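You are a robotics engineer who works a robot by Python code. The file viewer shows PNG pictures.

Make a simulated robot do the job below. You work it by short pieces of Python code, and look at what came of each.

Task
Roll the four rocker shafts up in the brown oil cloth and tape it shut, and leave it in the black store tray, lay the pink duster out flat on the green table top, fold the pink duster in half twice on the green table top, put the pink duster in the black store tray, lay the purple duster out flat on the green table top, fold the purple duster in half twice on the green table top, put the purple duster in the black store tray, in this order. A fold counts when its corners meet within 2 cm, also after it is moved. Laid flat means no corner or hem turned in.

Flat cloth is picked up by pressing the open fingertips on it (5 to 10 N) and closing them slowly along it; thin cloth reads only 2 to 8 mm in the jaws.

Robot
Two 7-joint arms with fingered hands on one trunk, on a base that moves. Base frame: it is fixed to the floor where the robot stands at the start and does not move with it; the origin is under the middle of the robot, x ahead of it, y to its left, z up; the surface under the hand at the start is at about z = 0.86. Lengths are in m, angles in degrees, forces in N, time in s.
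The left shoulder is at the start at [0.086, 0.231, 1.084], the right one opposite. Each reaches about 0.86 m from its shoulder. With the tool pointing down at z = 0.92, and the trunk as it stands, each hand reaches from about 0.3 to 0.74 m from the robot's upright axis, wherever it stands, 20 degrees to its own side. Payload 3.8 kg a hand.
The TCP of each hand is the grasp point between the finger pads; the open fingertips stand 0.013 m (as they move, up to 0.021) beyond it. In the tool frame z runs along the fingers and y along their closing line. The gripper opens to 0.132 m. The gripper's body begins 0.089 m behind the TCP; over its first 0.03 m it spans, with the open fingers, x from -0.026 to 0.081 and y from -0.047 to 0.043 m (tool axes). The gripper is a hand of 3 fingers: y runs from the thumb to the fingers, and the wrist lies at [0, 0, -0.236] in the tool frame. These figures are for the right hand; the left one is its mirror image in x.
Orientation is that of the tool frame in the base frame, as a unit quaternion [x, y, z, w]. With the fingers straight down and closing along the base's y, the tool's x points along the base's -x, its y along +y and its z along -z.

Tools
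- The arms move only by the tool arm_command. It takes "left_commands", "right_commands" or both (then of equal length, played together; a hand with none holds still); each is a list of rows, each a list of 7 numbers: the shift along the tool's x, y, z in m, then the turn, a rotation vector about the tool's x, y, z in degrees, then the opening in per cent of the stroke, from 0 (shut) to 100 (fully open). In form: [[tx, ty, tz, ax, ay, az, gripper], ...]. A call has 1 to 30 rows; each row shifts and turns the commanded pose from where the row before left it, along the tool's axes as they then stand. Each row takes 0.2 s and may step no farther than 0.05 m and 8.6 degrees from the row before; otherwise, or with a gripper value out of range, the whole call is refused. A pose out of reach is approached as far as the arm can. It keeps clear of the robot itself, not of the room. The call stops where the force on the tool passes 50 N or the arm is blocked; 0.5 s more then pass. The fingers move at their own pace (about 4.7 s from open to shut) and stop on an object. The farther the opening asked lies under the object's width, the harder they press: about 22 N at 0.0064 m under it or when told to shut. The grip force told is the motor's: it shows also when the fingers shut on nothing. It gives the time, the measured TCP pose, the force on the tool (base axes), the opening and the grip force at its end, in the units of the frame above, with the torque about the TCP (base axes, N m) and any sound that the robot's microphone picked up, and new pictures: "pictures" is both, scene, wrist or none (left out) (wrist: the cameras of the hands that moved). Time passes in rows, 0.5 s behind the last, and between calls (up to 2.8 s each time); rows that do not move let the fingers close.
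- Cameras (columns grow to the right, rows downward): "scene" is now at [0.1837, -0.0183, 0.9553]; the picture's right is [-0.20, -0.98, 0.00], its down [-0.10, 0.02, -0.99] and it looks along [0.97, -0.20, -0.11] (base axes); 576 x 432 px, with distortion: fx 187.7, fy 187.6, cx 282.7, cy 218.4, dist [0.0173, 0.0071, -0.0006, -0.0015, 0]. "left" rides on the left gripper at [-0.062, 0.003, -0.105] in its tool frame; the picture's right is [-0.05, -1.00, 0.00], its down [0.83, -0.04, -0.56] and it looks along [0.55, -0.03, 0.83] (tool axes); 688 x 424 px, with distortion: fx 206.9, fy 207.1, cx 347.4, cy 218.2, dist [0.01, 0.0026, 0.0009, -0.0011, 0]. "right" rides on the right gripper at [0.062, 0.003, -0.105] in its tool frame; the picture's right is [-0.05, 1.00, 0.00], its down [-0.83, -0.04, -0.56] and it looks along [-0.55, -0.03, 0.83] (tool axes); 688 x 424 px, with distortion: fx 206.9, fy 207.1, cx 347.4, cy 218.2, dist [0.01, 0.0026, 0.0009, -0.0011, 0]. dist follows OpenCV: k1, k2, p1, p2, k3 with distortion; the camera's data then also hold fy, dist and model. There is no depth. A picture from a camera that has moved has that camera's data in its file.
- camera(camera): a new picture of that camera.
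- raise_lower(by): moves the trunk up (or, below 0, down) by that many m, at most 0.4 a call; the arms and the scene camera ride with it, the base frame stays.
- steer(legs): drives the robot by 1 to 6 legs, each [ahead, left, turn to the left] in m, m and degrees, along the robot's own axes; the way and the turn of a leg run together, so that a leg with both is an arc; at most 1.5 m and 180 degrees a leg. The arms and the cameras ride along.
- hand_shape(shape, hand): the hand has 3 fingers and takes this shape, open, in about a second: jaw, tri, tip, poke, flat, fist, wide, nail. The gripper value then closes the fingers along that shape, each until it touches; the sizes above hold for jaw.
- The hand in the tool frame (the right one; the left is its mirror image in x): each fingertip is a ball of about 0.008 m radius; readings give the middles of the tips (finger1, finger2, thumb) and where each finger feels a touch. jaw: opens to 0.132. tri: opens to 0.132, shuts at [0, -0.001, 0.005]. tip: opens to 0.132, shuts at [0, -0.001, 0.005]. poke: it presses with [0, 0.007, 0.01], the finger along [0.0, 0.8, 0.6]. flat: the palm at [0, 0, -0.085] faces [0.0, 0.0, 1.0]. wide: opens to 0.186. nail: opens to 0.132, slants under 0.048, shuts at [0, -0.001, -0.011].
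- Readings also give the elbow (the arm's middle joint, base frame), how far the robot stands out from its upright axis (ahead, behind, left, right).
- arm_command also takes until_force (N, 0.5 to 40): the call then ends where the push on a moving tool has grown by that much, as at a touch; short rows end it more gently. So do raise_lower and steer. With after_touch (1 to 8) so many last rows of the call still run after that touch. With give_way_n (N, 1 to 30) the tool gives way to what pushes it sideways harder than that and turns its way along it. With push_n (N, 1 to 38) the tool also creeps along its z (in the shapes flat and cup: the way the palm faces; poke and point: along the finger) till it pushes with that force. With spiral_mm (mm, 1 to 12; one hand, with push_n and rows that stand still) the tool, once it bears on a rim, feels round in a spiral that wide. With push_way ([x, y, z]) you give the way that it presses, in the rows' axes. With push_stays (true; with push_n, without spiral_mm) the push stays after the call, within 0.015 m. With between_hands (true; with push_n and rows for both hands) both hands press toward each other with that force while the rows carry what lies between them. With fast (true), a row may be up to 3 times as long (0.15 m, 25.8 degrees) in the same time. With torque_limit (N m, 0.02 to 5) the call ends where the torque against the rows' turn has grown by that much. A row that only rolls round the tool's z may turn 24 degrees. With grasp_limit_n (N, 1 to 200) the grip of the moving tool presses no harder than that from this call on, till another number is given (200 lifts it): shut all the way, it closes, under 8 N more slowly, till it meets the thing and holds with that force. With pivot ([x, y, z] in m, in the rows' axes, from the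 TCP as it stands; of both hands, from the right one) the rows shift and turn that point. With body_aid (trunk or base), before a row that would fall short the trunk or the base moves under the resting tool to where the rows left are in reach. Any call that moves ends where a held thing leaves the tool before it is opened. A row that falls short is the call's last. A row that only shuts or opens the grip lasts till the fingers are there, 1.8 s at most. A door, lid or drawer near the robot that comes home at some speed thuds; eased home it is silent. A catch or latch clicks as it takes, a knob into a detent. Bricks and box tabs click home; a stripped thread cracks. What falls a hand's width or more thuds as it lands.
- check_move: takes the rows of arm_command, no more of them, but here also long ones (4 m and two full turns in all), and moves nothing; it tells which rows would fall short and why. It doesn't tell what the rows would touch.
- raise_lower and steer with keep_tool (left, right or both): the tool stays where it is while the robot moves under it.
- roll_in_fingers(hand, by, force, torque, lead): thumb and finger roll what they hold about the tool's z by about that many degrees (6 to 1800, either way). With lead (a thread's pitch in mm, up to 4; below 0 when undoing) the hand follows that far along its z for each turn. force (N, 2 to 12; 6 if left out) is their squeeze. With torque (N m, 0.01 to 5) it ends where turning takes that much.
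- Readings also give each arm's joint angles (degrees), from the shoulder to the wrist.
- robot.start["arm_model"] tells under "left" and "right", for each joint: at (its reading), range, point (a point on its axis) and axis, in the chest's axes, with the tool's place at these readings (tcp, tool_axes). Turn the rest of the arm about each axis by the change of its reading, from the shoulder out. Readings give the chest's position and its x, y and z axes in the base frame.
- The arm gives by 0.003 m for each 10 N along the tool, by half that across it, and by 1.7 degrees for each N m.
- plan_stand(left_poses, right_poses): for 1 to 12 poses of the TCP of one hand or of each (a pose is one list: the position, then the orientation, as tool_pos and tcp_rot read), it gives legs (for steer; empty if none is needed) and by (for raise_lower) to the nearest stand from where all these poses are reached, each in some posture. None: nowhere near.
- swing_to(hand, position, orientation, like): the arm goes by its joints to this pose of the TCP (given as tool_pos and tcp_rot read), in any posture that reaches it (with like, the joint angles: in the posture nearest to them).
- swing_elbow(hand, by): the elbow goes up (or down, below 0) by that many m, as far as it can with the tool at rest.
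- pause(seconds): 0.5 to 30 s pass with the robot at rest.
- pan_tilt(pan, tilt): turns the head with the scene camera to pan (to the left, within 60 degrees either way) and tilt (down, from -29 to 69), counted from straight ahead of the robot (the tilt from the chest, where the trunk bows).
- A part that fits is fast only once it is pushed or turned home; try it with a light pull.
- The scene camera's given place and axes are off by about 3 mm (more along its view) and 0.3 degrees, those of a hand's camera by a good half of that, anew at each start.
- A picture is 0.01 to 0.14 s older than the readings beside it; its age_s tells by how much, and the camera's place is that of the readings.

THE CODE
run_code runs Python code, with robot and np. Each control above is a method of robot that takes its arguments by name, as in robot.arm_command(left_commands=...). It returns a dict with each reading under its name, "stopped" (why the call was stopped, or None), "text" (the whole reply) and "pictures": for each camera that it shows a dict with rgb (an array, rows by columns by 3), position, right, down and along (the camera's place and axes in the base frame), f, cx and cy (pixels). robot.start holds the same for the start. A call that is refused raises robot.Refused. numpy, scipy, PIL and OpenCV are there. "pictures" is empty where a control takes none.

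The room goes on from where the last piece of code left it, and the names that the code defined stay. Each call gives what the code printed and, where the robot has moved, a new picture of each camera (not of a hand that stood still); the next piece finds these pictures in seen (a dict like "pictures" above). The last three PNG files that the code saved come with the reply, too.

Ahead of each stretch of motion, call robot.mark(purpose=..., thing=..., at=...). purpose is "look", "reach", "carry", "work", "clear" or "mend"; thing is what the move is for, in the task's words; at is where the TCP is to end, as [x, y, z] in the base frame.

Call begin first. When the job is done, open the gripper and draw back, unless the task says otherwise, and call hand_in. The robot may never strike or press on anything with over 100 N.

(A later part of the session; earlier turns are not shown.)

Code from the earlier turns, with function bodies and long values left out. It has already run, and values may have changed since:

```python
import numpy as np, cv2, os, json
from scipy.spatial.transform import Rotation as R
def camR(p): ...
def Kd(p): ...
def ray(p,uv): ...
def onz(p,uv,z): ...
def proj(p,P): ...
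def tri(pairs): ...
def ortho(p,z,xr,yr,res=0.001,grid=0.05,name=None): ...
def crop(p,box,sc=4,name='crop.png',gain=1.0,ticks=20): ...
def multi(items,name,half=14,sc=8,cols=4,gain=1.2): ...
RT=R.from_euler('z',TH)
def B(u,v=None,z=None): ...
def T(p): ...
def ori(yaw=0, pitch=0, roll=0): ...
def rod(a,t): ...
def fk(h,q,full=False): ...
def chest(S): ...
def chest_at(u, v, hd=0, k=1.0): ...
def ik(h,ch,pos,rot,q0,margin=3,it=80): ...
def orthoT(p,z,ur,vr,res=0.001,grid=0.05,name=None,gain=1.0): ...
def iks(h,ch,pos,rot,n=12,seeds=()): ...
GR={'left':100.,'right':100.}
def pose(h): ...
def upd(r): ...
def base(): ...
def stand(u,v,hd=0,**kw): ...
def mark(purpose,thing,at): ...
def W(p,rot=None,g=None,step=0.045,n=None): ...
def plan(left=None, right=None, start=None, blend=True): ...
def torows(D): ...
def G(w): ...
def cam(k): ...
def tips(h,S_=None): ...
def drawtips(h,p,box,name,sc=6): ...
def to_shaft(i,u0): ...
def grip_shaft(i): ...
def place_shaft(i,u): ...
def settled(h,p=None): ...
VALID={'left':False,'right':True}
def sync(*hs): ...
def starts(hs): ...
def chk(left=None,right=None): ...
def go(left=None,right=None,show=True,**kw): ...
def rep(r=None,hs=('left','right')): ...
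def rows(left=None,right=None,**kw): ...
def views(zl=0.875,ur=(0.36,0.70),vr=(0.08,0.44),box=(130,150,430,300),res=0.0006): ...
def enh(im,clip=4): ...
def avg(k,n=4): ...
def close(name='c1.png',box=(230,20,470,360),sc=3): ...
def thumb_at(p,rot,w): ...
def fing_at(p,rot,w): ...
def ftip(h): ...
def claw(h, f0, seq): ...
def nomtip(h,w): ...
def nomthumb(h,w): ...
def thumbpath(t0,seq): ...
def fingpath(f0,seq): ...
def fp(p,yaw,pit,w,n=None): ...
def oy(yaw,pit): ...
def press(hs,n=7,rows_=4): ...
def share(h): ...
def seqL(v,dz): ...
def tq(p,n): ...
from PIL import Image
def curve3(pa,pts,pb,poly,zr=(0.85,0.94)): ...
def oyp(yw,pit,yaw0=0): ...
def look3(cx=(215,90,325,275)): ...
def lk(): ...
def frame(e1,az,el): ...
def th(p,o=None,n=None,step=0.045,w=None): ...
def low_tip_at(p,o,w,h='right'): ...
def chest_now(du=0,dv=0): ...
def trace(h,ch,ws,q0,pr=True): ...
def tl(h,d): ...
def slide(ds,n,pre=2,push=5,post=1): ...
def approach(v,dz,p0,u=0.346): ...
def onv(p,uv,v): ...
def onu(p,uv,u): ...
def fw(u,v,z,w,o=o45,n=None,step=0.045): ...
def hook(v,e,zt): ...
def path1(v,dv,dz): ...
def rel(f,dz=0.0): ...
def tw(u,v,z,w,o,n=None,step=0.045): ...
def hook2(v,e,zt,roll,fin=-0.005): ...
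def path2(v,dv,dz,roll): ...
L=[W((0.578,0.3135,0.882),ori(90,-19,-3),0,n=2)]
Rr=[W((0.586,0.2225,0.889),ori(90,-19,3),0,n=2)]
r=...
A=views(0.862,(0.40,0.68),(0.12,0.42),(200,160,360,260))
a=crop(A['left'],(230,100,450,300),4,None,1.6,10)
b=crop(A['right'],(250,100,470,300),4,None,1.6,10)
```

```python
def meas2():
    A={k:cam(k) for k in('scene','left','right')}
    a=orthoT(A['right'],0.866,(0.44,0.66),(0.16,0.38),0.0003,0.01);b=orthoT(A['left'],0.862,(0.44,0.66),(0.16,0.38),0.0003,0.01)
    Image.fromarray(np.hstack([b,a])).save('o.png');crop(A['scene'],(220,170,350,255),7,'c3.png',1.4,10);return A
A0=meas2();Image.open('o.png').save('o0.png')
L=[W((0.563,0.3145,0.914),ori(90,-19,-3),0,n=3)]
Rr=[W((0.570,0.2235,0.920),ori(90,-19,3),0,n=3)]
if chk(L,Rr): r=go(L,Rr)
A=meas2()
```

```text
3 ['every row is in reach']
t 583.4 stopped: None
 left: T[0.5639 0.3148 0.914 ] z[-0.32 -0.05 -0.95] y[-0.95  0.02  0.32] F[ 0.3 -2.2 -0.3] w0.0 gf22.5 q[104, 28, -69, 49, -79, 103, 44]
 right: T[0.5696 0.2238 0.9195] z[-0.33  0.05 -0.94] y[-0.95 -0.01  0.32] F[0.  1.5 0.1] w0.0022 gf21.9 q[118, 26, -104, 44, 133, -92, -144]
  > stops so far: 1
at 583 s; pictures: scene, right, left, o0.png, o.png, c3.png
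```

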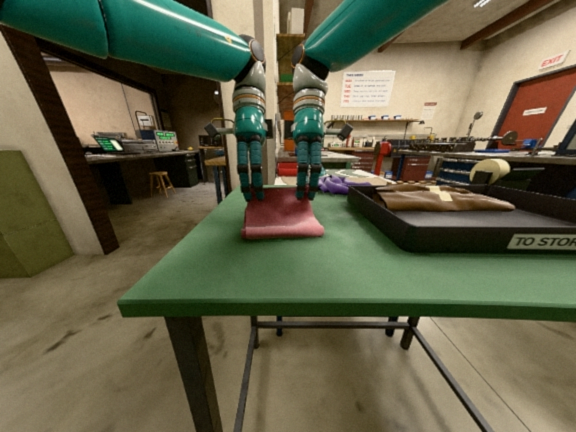

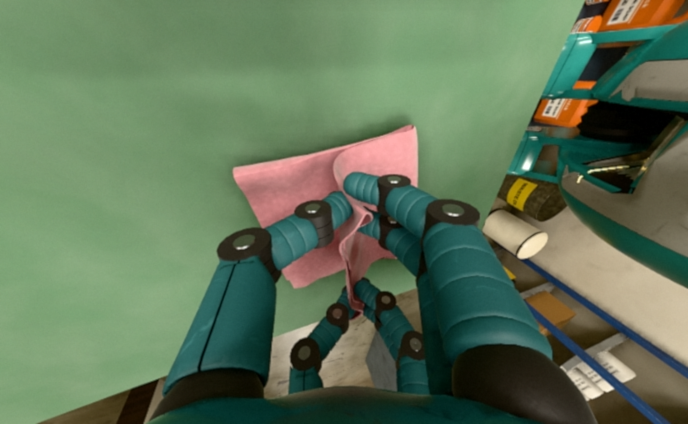

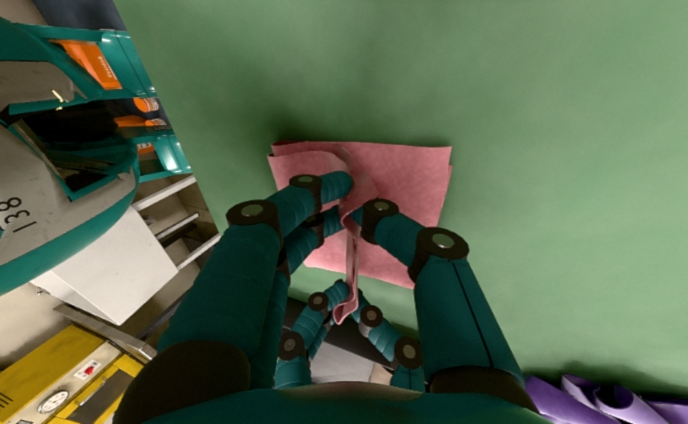

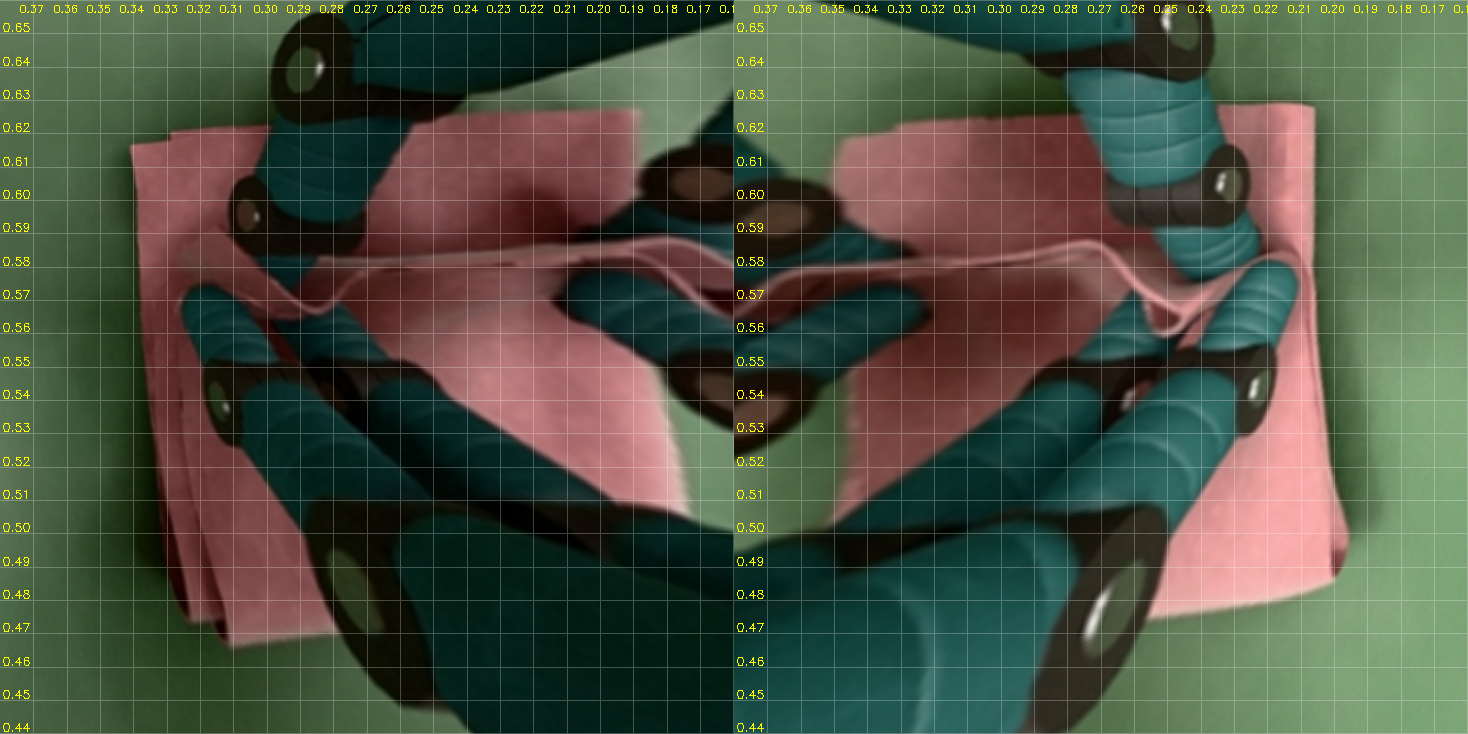

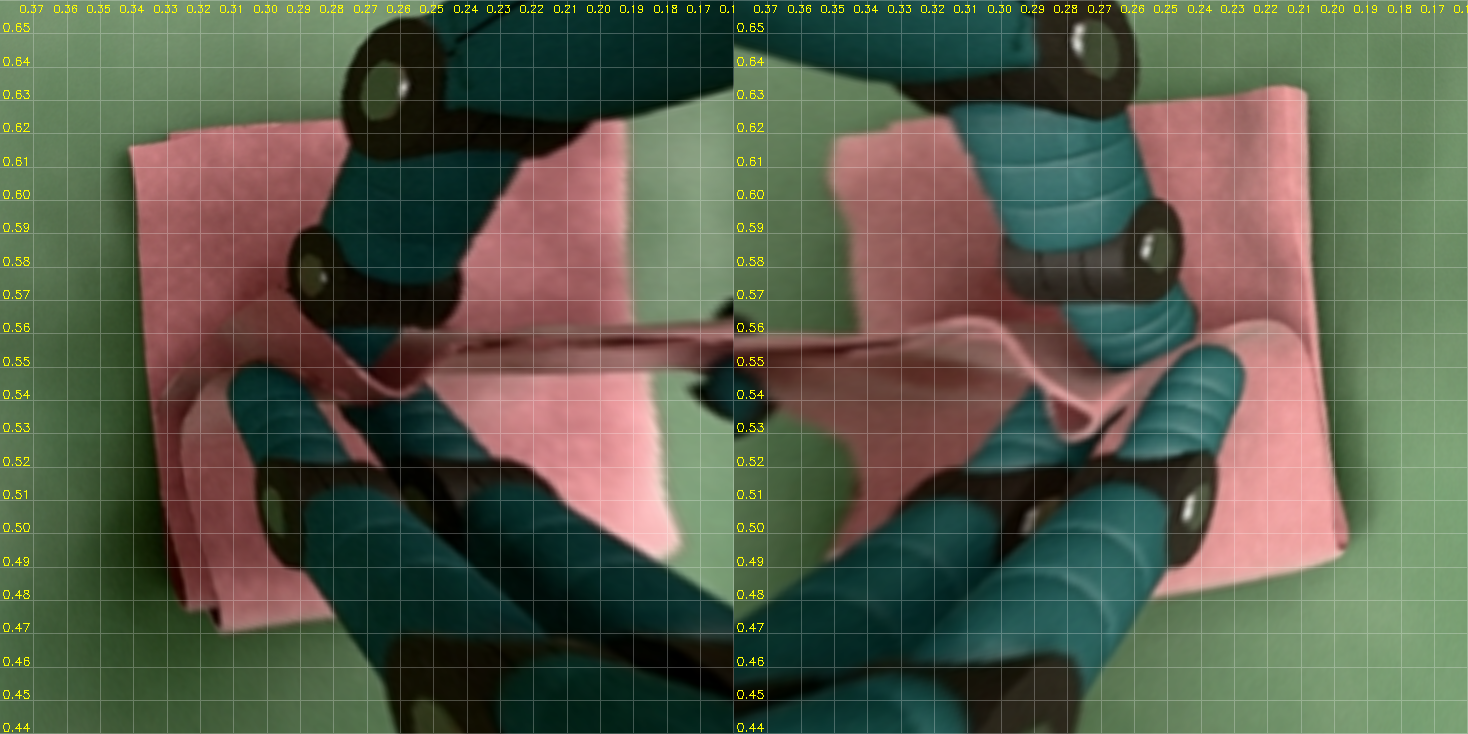

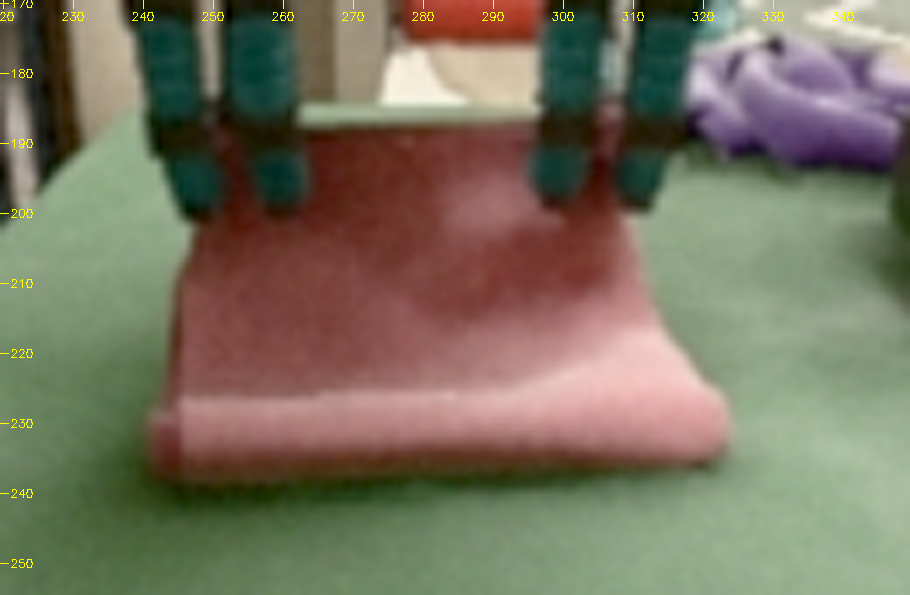

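```python
L=[W((0.574,0.3150,0.917),ori(90,-19,-3),0,n=2)]
Rr=[W((0.577,0.2240,0.922),ori(90,-19,3),0,n=2)]
if chk(L,Rr): r=go(L,Rr)
A=meas2()
```

```text
2 ['every row is in reach']
t 584.4 stopped: None
 left: T[0.5746 0.3151 0.917 ] z[-0.32 -0.05 -0.95] y[-0.95  0.02  0.32] F[ 0. -2.  0.] w0.0 gf22.1 q[106, 26, -69, 43, -80, 104, 40]
 right: T[0.5768 0.2242 0.9218] z[-0.33  0.05 -0.94] y[-0.95 -0.02  0.32] F[-0.   1.2  0.2] w0.0022 gf22.4 q[118, 24, -104, 39, 132, -94, -146]
  > stops so far: 1
at 584 s; pictures: scene, right, left, o.png, c3.png
```

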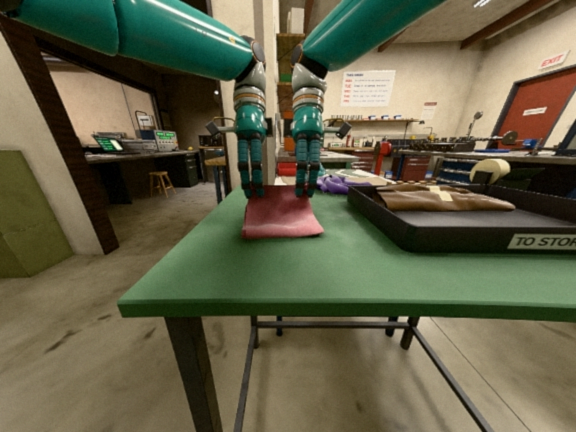

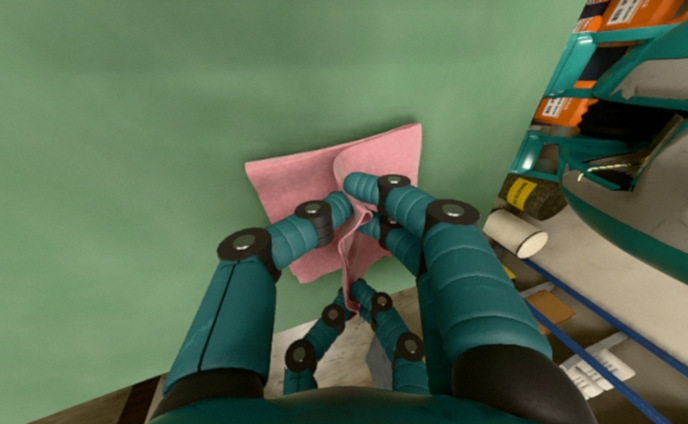

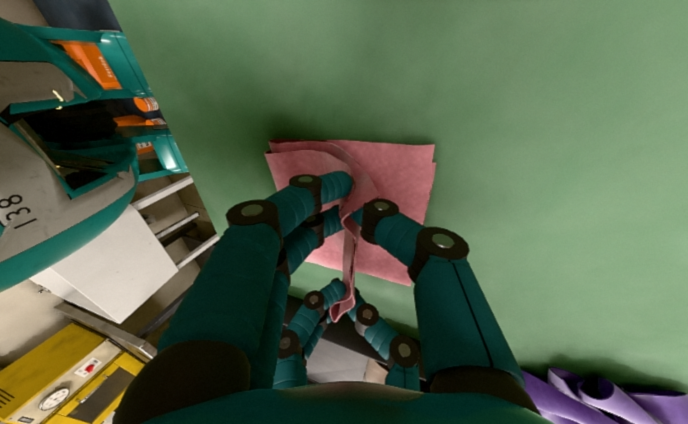

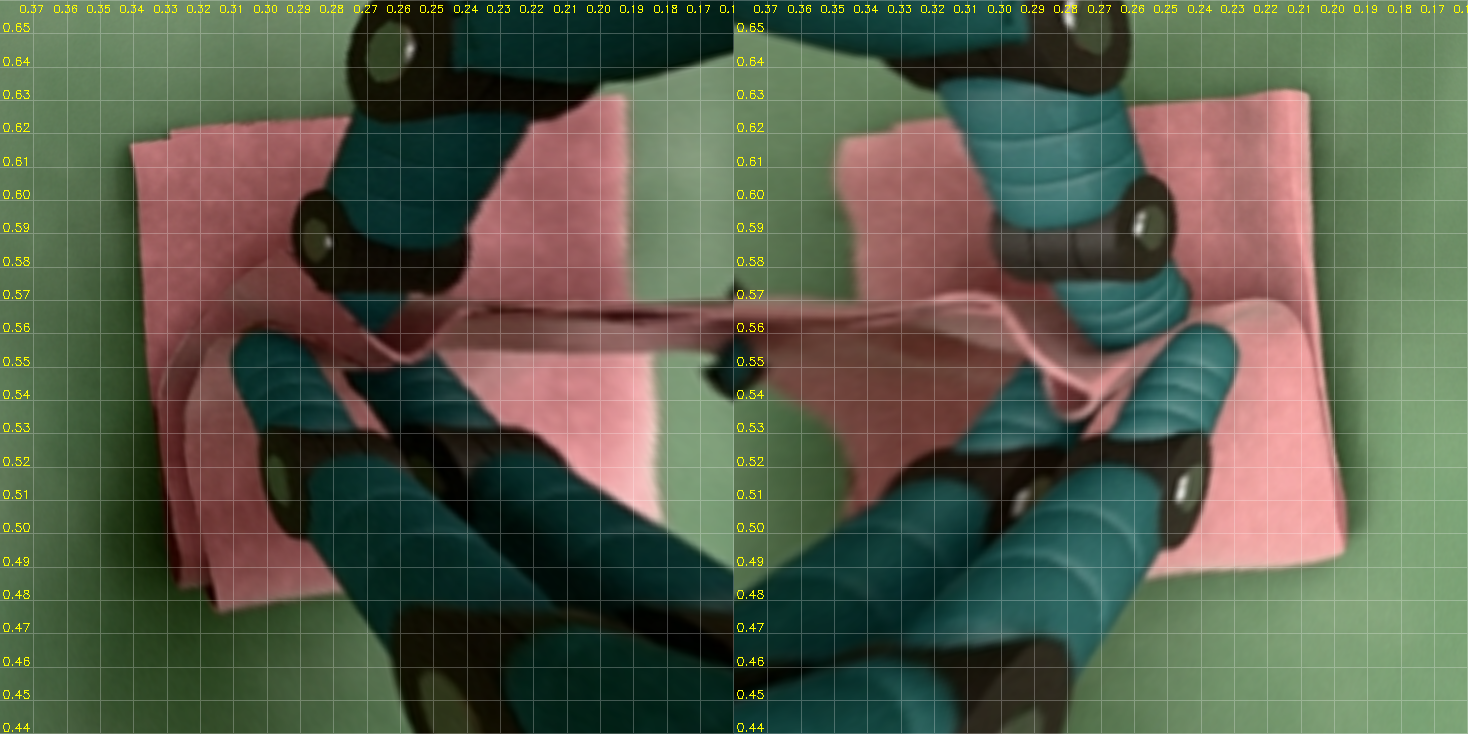

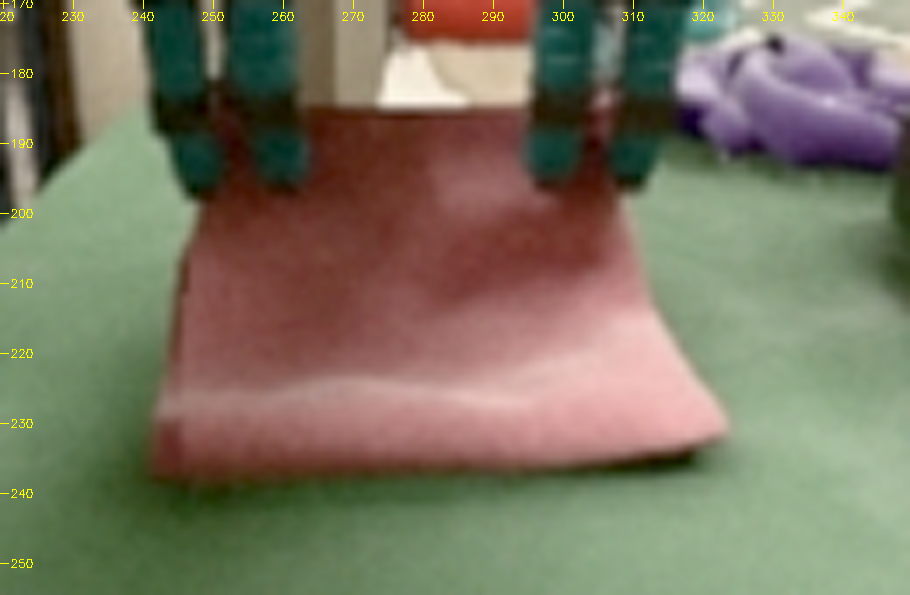

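```python
mark('work','pink duster',(0.586,0.315,0.882))
L=[W((0.586,0.3150,0.882),ori(90,-18,-3),0,n=4)]
Rr=[W((0.592,0.2240,0.889),ori(90,-18,3),0,n=4)]
if chk(L,Rr): r=go(L,Rr)
A=meas2()
```

```text
4 ['every row is in reach']
t 585.5 stopped: None
 left: T[0.5866 0.3147 0.8819] z[-0.31 -0.05 -0.95] y[-0.95  0.02  0.31] F[ 0.2 -2.2  0.3] w0.0 gf21.9 q[104, 22, -71, 36, -82, 101, 36]
 right: T[0.5917 0.2245 0.8891] z[-0.31  0.05 -0.95] y[-0.95 -0.01  0.31] F[0.1 0.9 0.7] w0.0022 gf22.0 q[114, 18, -104, 27, 130, -95, -151]
  > stops so far: 1
at 586 s; pictures: scene, right, left, o.png, c3.png
```

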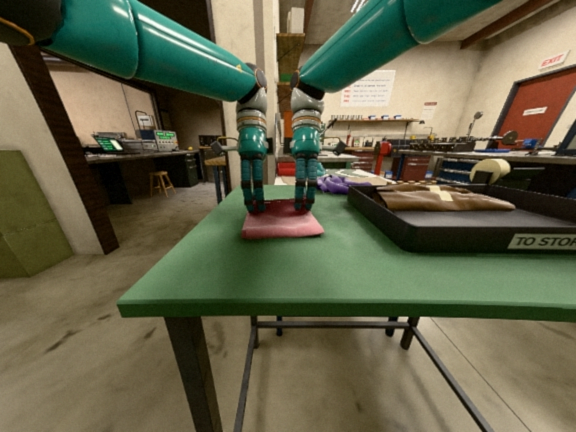

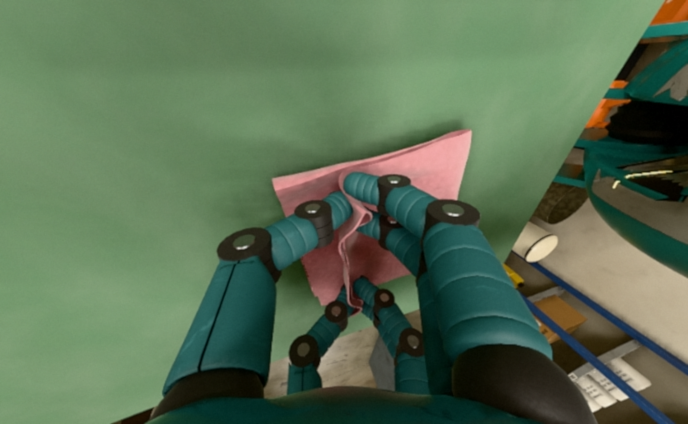

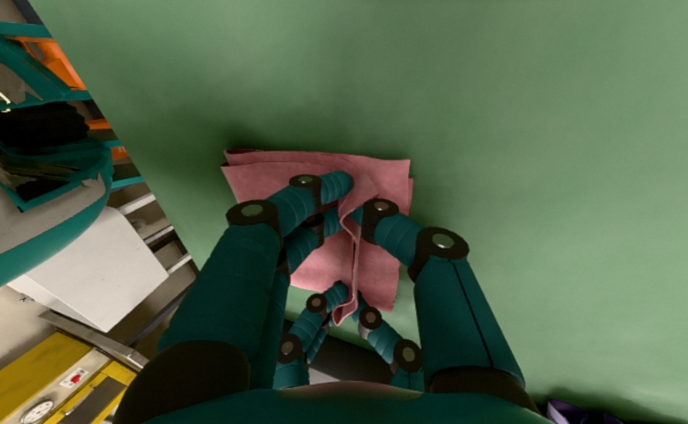

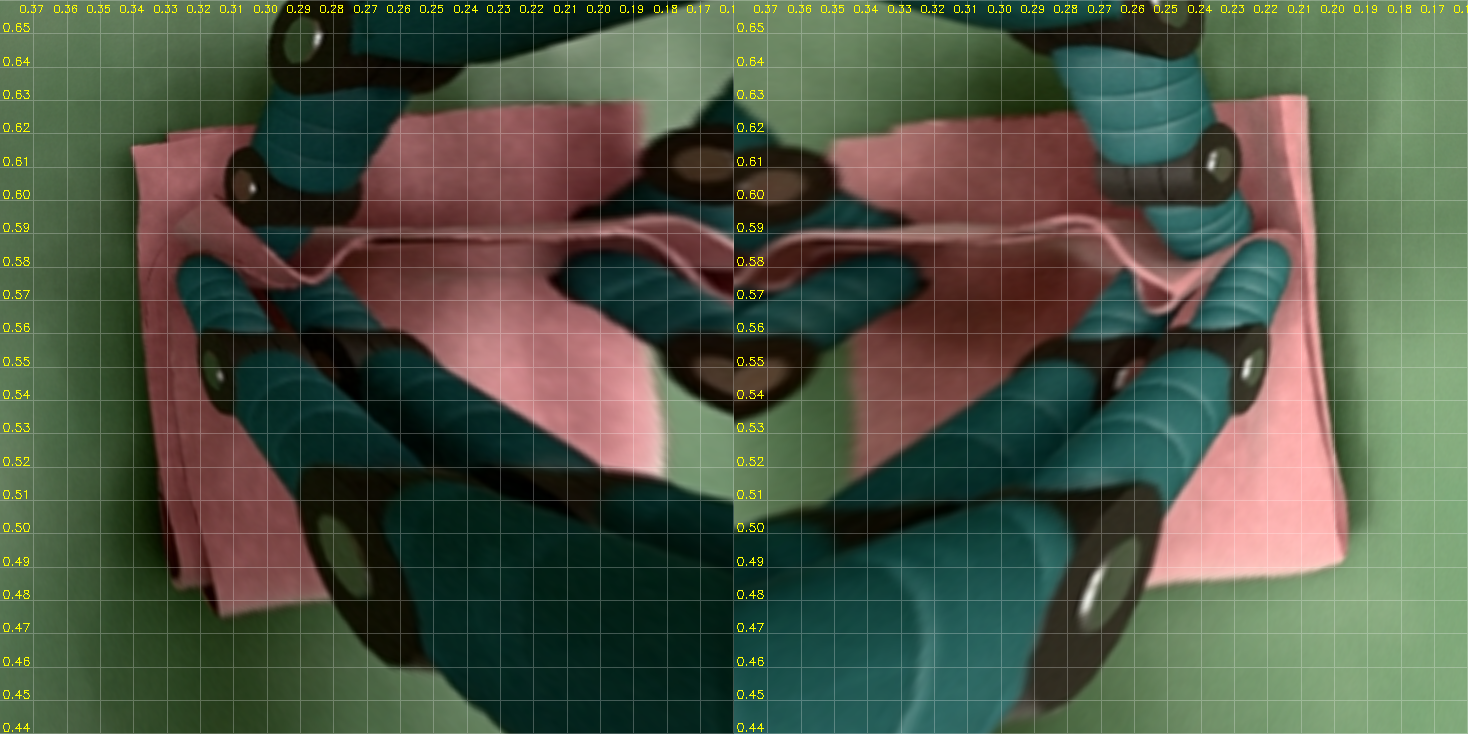

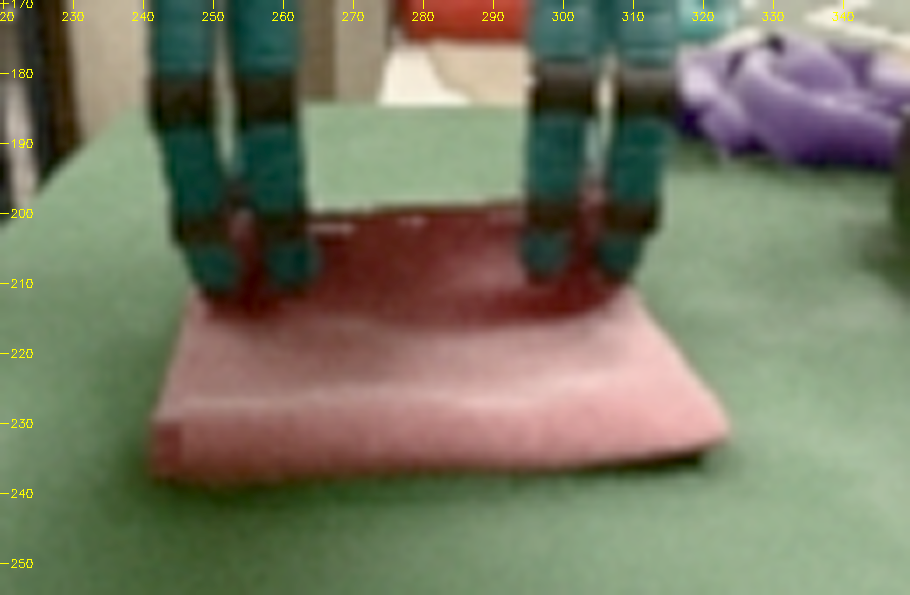

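```python
mark('clear','pink duster',(0.61,0.315,0.884))
fL=ftip('left')[0];fR=ftip('right')[0];print(fL,fR)
def rel(f,roll=0,dz=0.001):
    return [fw(f[0]-0.002,f[1],f[2]+dz,0.016,ori(90,-11,roll),n=3),fw(f[0]-0.002,f[1],f[2]+dz,0.046,ori(90,-2,roll),n=5),W(None,None,None,n=1)]
L=rel(fL,-3);Rr=rel(fR,3)
if chk(L,Rr): r=go(L,Rr)
A=meas2()
a=crop(A['left'],(300,120,420,240),7,None,1.8,10);b=crop(A['right'],(280,120,400,240),7,None,1.6,10)
Image.fromarray(np.hstack([a,b])).save('c1.png')
```

```text
[0.57957802 0.3143369  0.8778296 ] [0.58460835 0.22459192 0.88718244]
9 ['every row is in reach']
t 587.8 stopped: None
 left: T[0.6093 0.3147 0.8827] z[-0.03 -0.05 -1.  ] y[-1.    0.    0.03] F[ 0.  -0.8  0. ] w0.0462 gf0.1 q[103, 32, -72, 60, -90, 88, 49]
 right: T[0.6141 0.2248 0.8915] z[-0.03  0.05 -1.  ] y[-1.   -0.    0.03] F[ 0.3 -0.7  0.1] w0.0455 gf0.1 q[120, 30, -108, 57, 124, -72, -137]
  > stops so far: 1
at 588 s; pictures: scene, right, left, o.png, c3.png, c1.png
```

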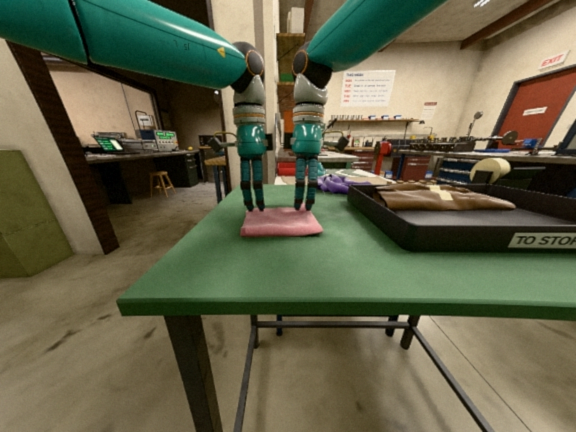

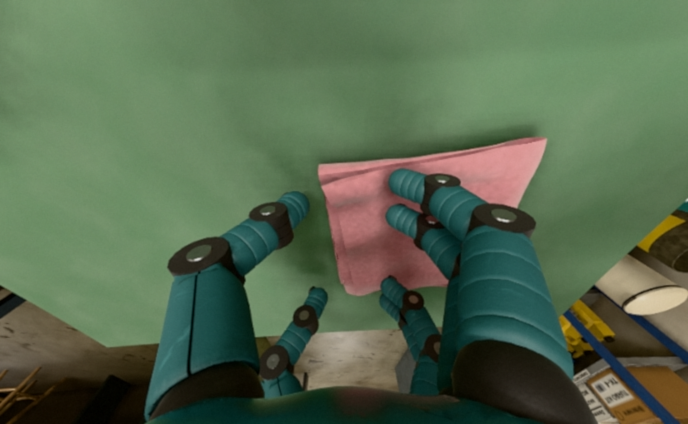

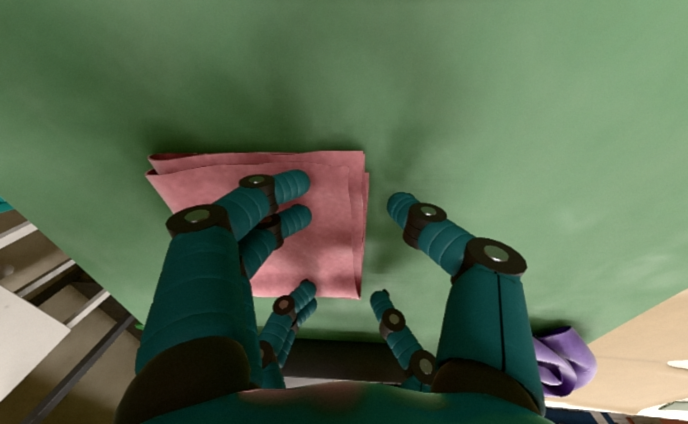

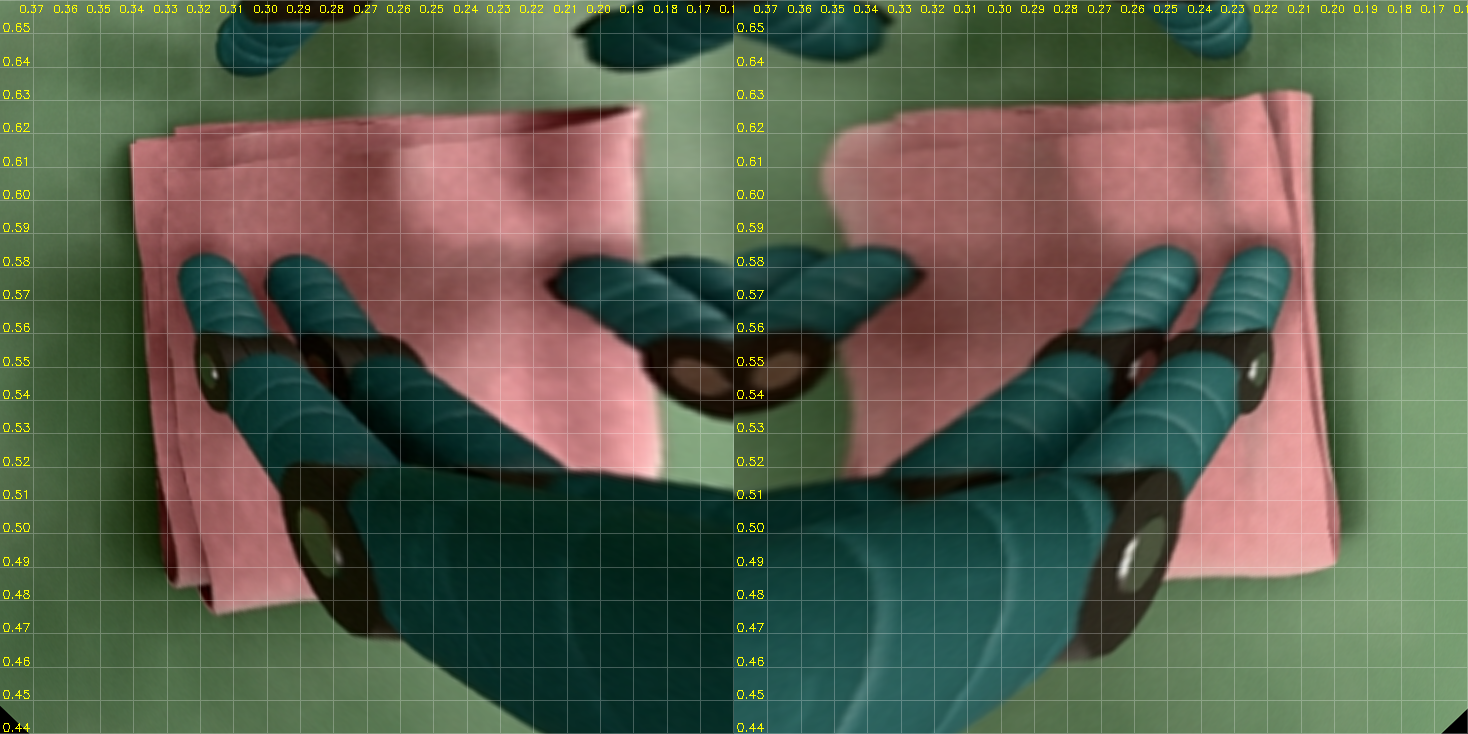

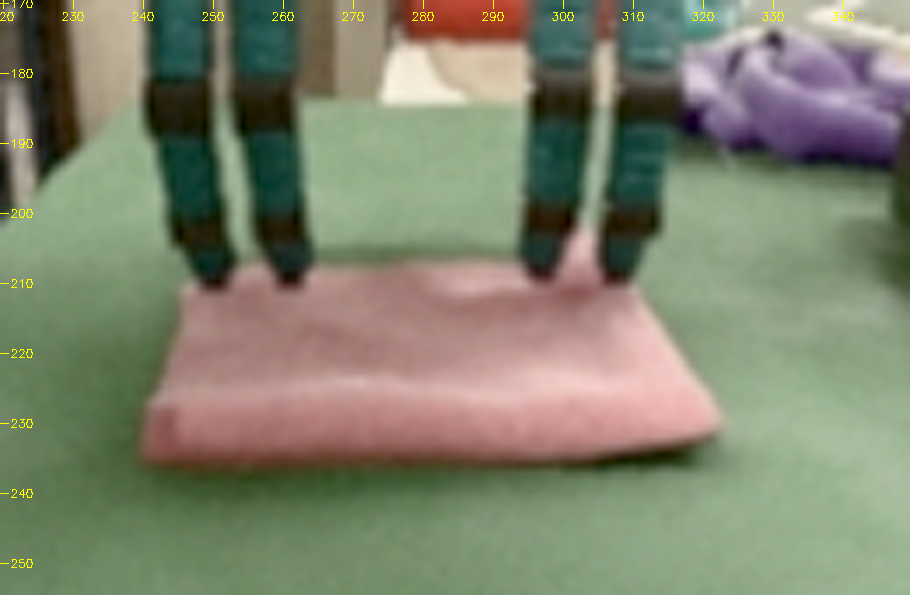

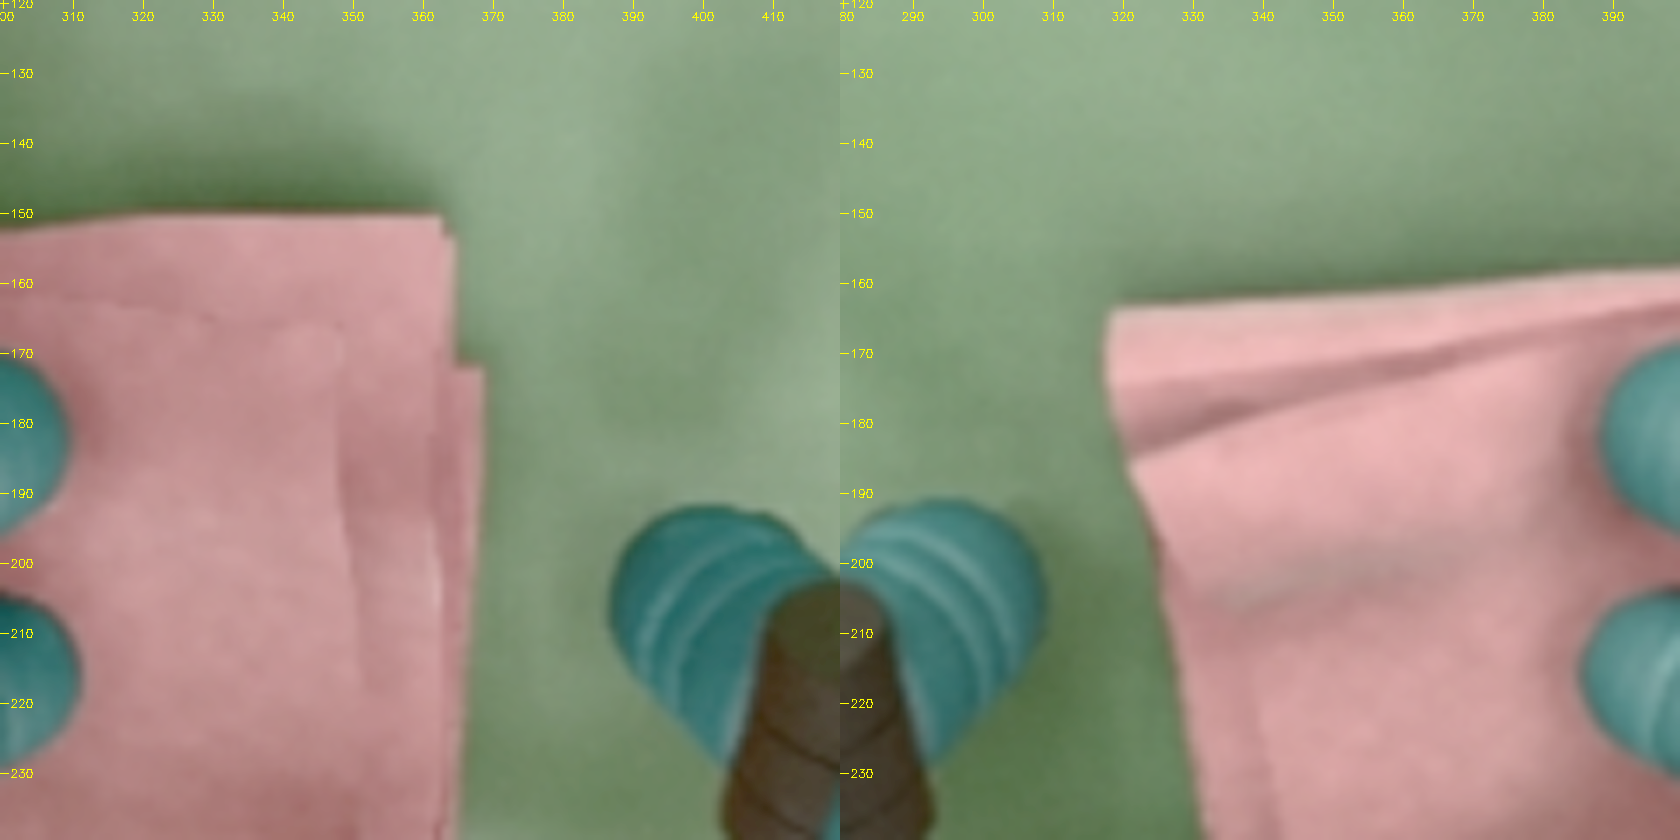

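```python
mark('reach','pink duster',(0.556,0.268,0.905))
oP=ori(94,-0.8)
L=[W(pose('left')[0]+[0,0,0.03],None,G(0.046),n=2),W((0.59,0.395,0.935),ori(90,0,0),G(0.046),n=4)]
Rr=[W(pose('right')[0]+[0,0,0.025],None,G(0.05),n=2),W((0.556,0.266,0.908),oP,G(0.055),n=4)]
if chk(L,Rr): r=go(L,Rr)
A1=A
A=meas2()
for nm,P in(('c',(0.618,0.335,0.862)),):
    print(proj(A['left'],B(P)),proj(A['right'],B(P)),proj(A['scene'],B(P)))
c=proj(A['left'],B(0.615,0.33,0.862)).astype(int)
crop(avg('left',4),(c[0]-40,c[1]-35,c[0]+40,c[1]+35),12,'c1.png',1.4,10);
```

```text
6 ['every row is in reach']
t 589.4 stopped: None
 left: T[0.5902 0.3959 0.9346] z[-0. -0. -1.] y[-1.  0.  0.] F[ 0.3 -0.6  0.5] w0.0462 gf0.1 q[104, 48, -70, 76, -88, 93, 51]
 right: T[0.5555 0.266  0.9081] z[-0.02 -0.   -1.  ] y[-1.   -0.07  0.02] F[ 0.8 -0.5  0. ] w0.054 gf0.0 q[127, 31, -109, 72, 121, -69, -126]
  > stops so far: 1
[370.61541479 222.35657959] [280.65631492 245.45816068] [252.01253744 209.49091833]
at 589 s; pictures: scene, right, left, o.png, c3.png, c1.png
```

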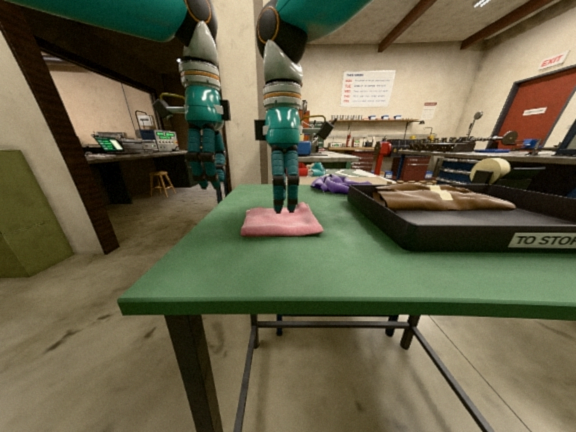

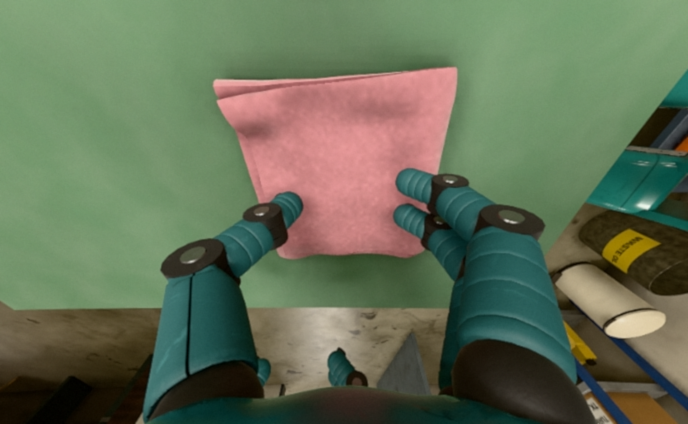

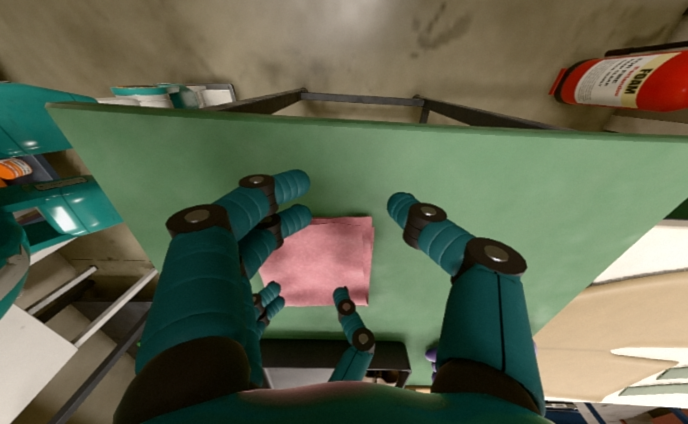

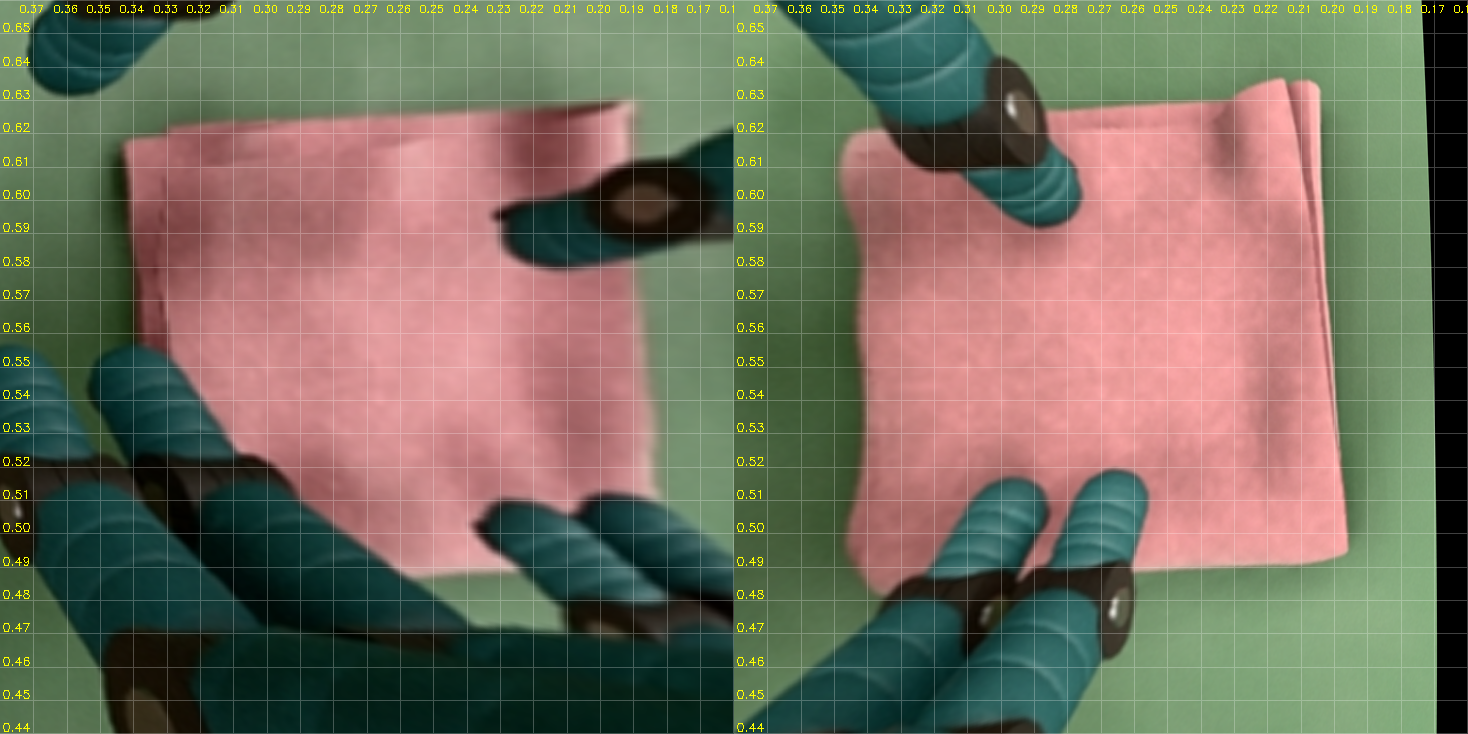

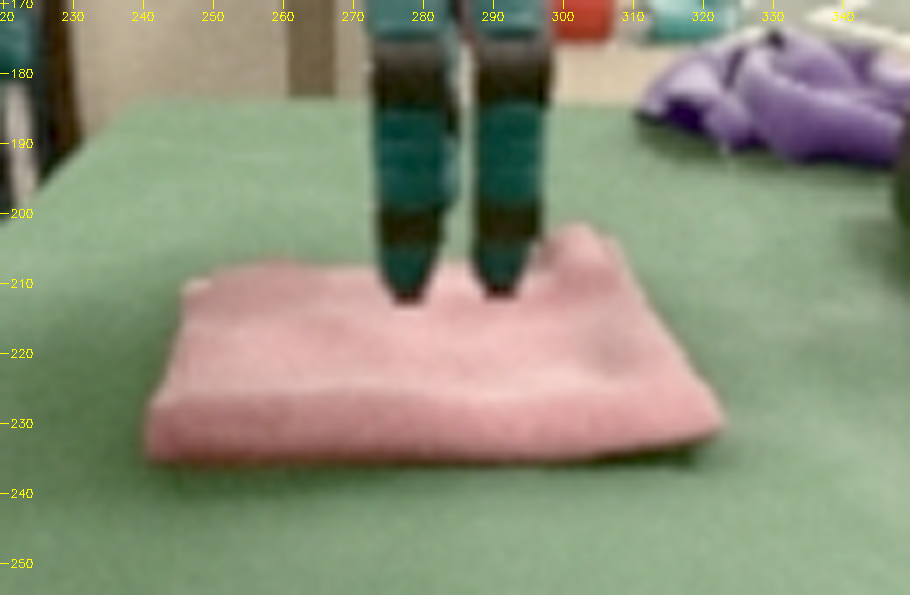

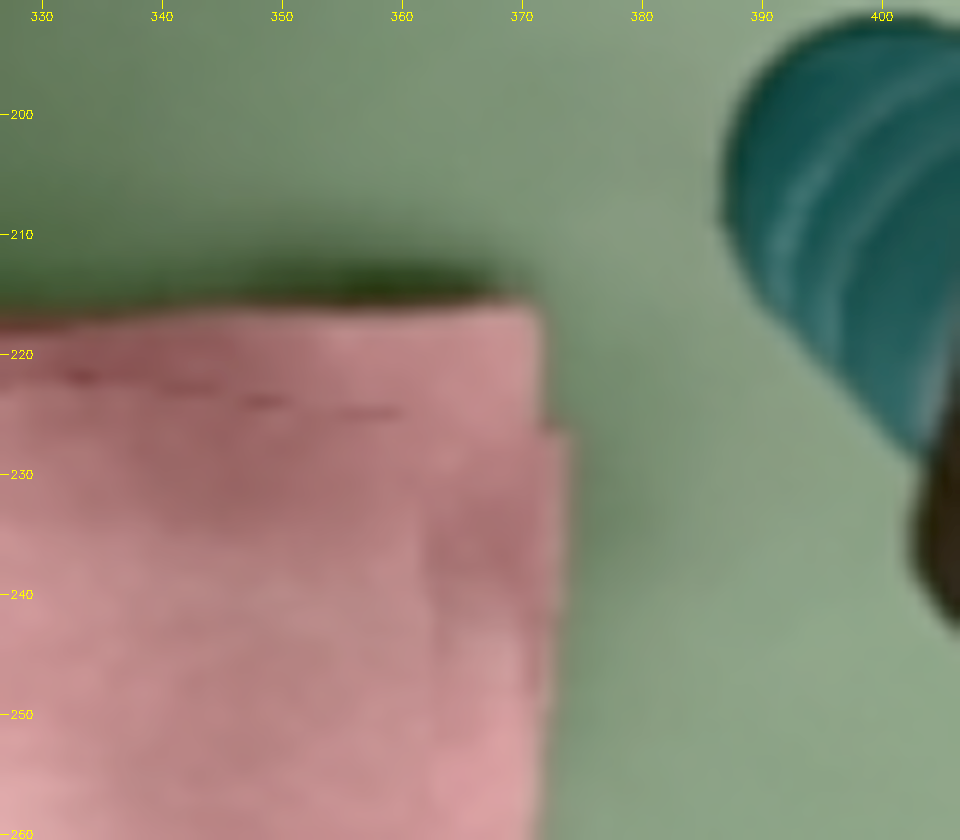

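```python
import itertools
def cornerdist(p1,p2,pts):
    X={}
    for n,(a,b) in pts.items():
        x,e=tri([(p1,a),(p2,b)]);X[n]=T(x);print(n,X[n].round(4),e)
    print({a+b:round(float(np.linalg.norm(X[a]-X[b]))*1000,1) for a,b in itertools.combinations(X,2)})
cornerdist(A1['left'],A['left'],dict(C=((368.7,172),(374,226.3)),D=((364.5,153.5),(371.5,217.5)),A=((362.7,150.3),(371,215.8)),B=((348,166),(361.5,225))))
```

```text
C [0.6232 0.3247 0.8547] [0.0004, 0.0004]
D [0.6188 0.3377 0.8569] [0.0003, 0.0003]
A [0.6178 0.3397 0.857 ] [0.0006, 0.0006]
B [0.6088 0.3306 0.8613] [0.0, 0.0]
{'CD': 13.9, 'CA': 16.1, 'CB': 16.9, 'DA': 2.3, 'DB': 13.0, 'AB': 13.5}
at 589 s; pictures: none, as the robot has not moved
```

```python
mark('carry','pink duster',(0.409,0.255,0.879))
r=go(None,[W((0.562,0.266,0.890),oP,None,n=2),W((0.562,0.266,0.8815),oP,None,step=0.005)])
g=GR['right'];z=[0,0,0,0,0,0,g]
# straight slide in the table frame while un-turning by 3 degrees
n=10;q=pose('right')[1];RW=[]
for i in range(n):
    t=q.inv().apply(RT.apply([-0.153/n,-0.010/n,0]));RW.append([*t,0,0,0.3,g]);q=q*R.from_euler('z',0.3,degrees=True)
r=rows(right=[z]*3+RW+[z],push_n=4)
A={k:cam(k) for k in('scene','left','right')}
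Image.fromarray(orthoT(A['right'],0.866,(0.29,0.52),(0.14,0.38),0.0003,0.01)).save('o.png')
```

```text
t 590.5 stopped: None
 right: T[0.5623 0.2667 0.8812] z[-0.02  0.   -1.  ] y[-1.   -0.07  0.02] F[ 0.2 -0.5  0. ] w0.054 gf0.0 q[125, 29, -111, 70, 121, -67, -128]
  > stops so far: 1
t 593.5 stopped: None
 right: T[0.4099 0.2567 0.8784] z[-0.01  0.   -1.  ] y[-1.   -0.02  0.01] F[ 1.4 -0.4  3.6] w0.0544 gf0.0 q[133, 38, -112, 110, 109, -55, -94]
  > stops so far: 1
at 594 s; pictures: scene, right, o.png
```

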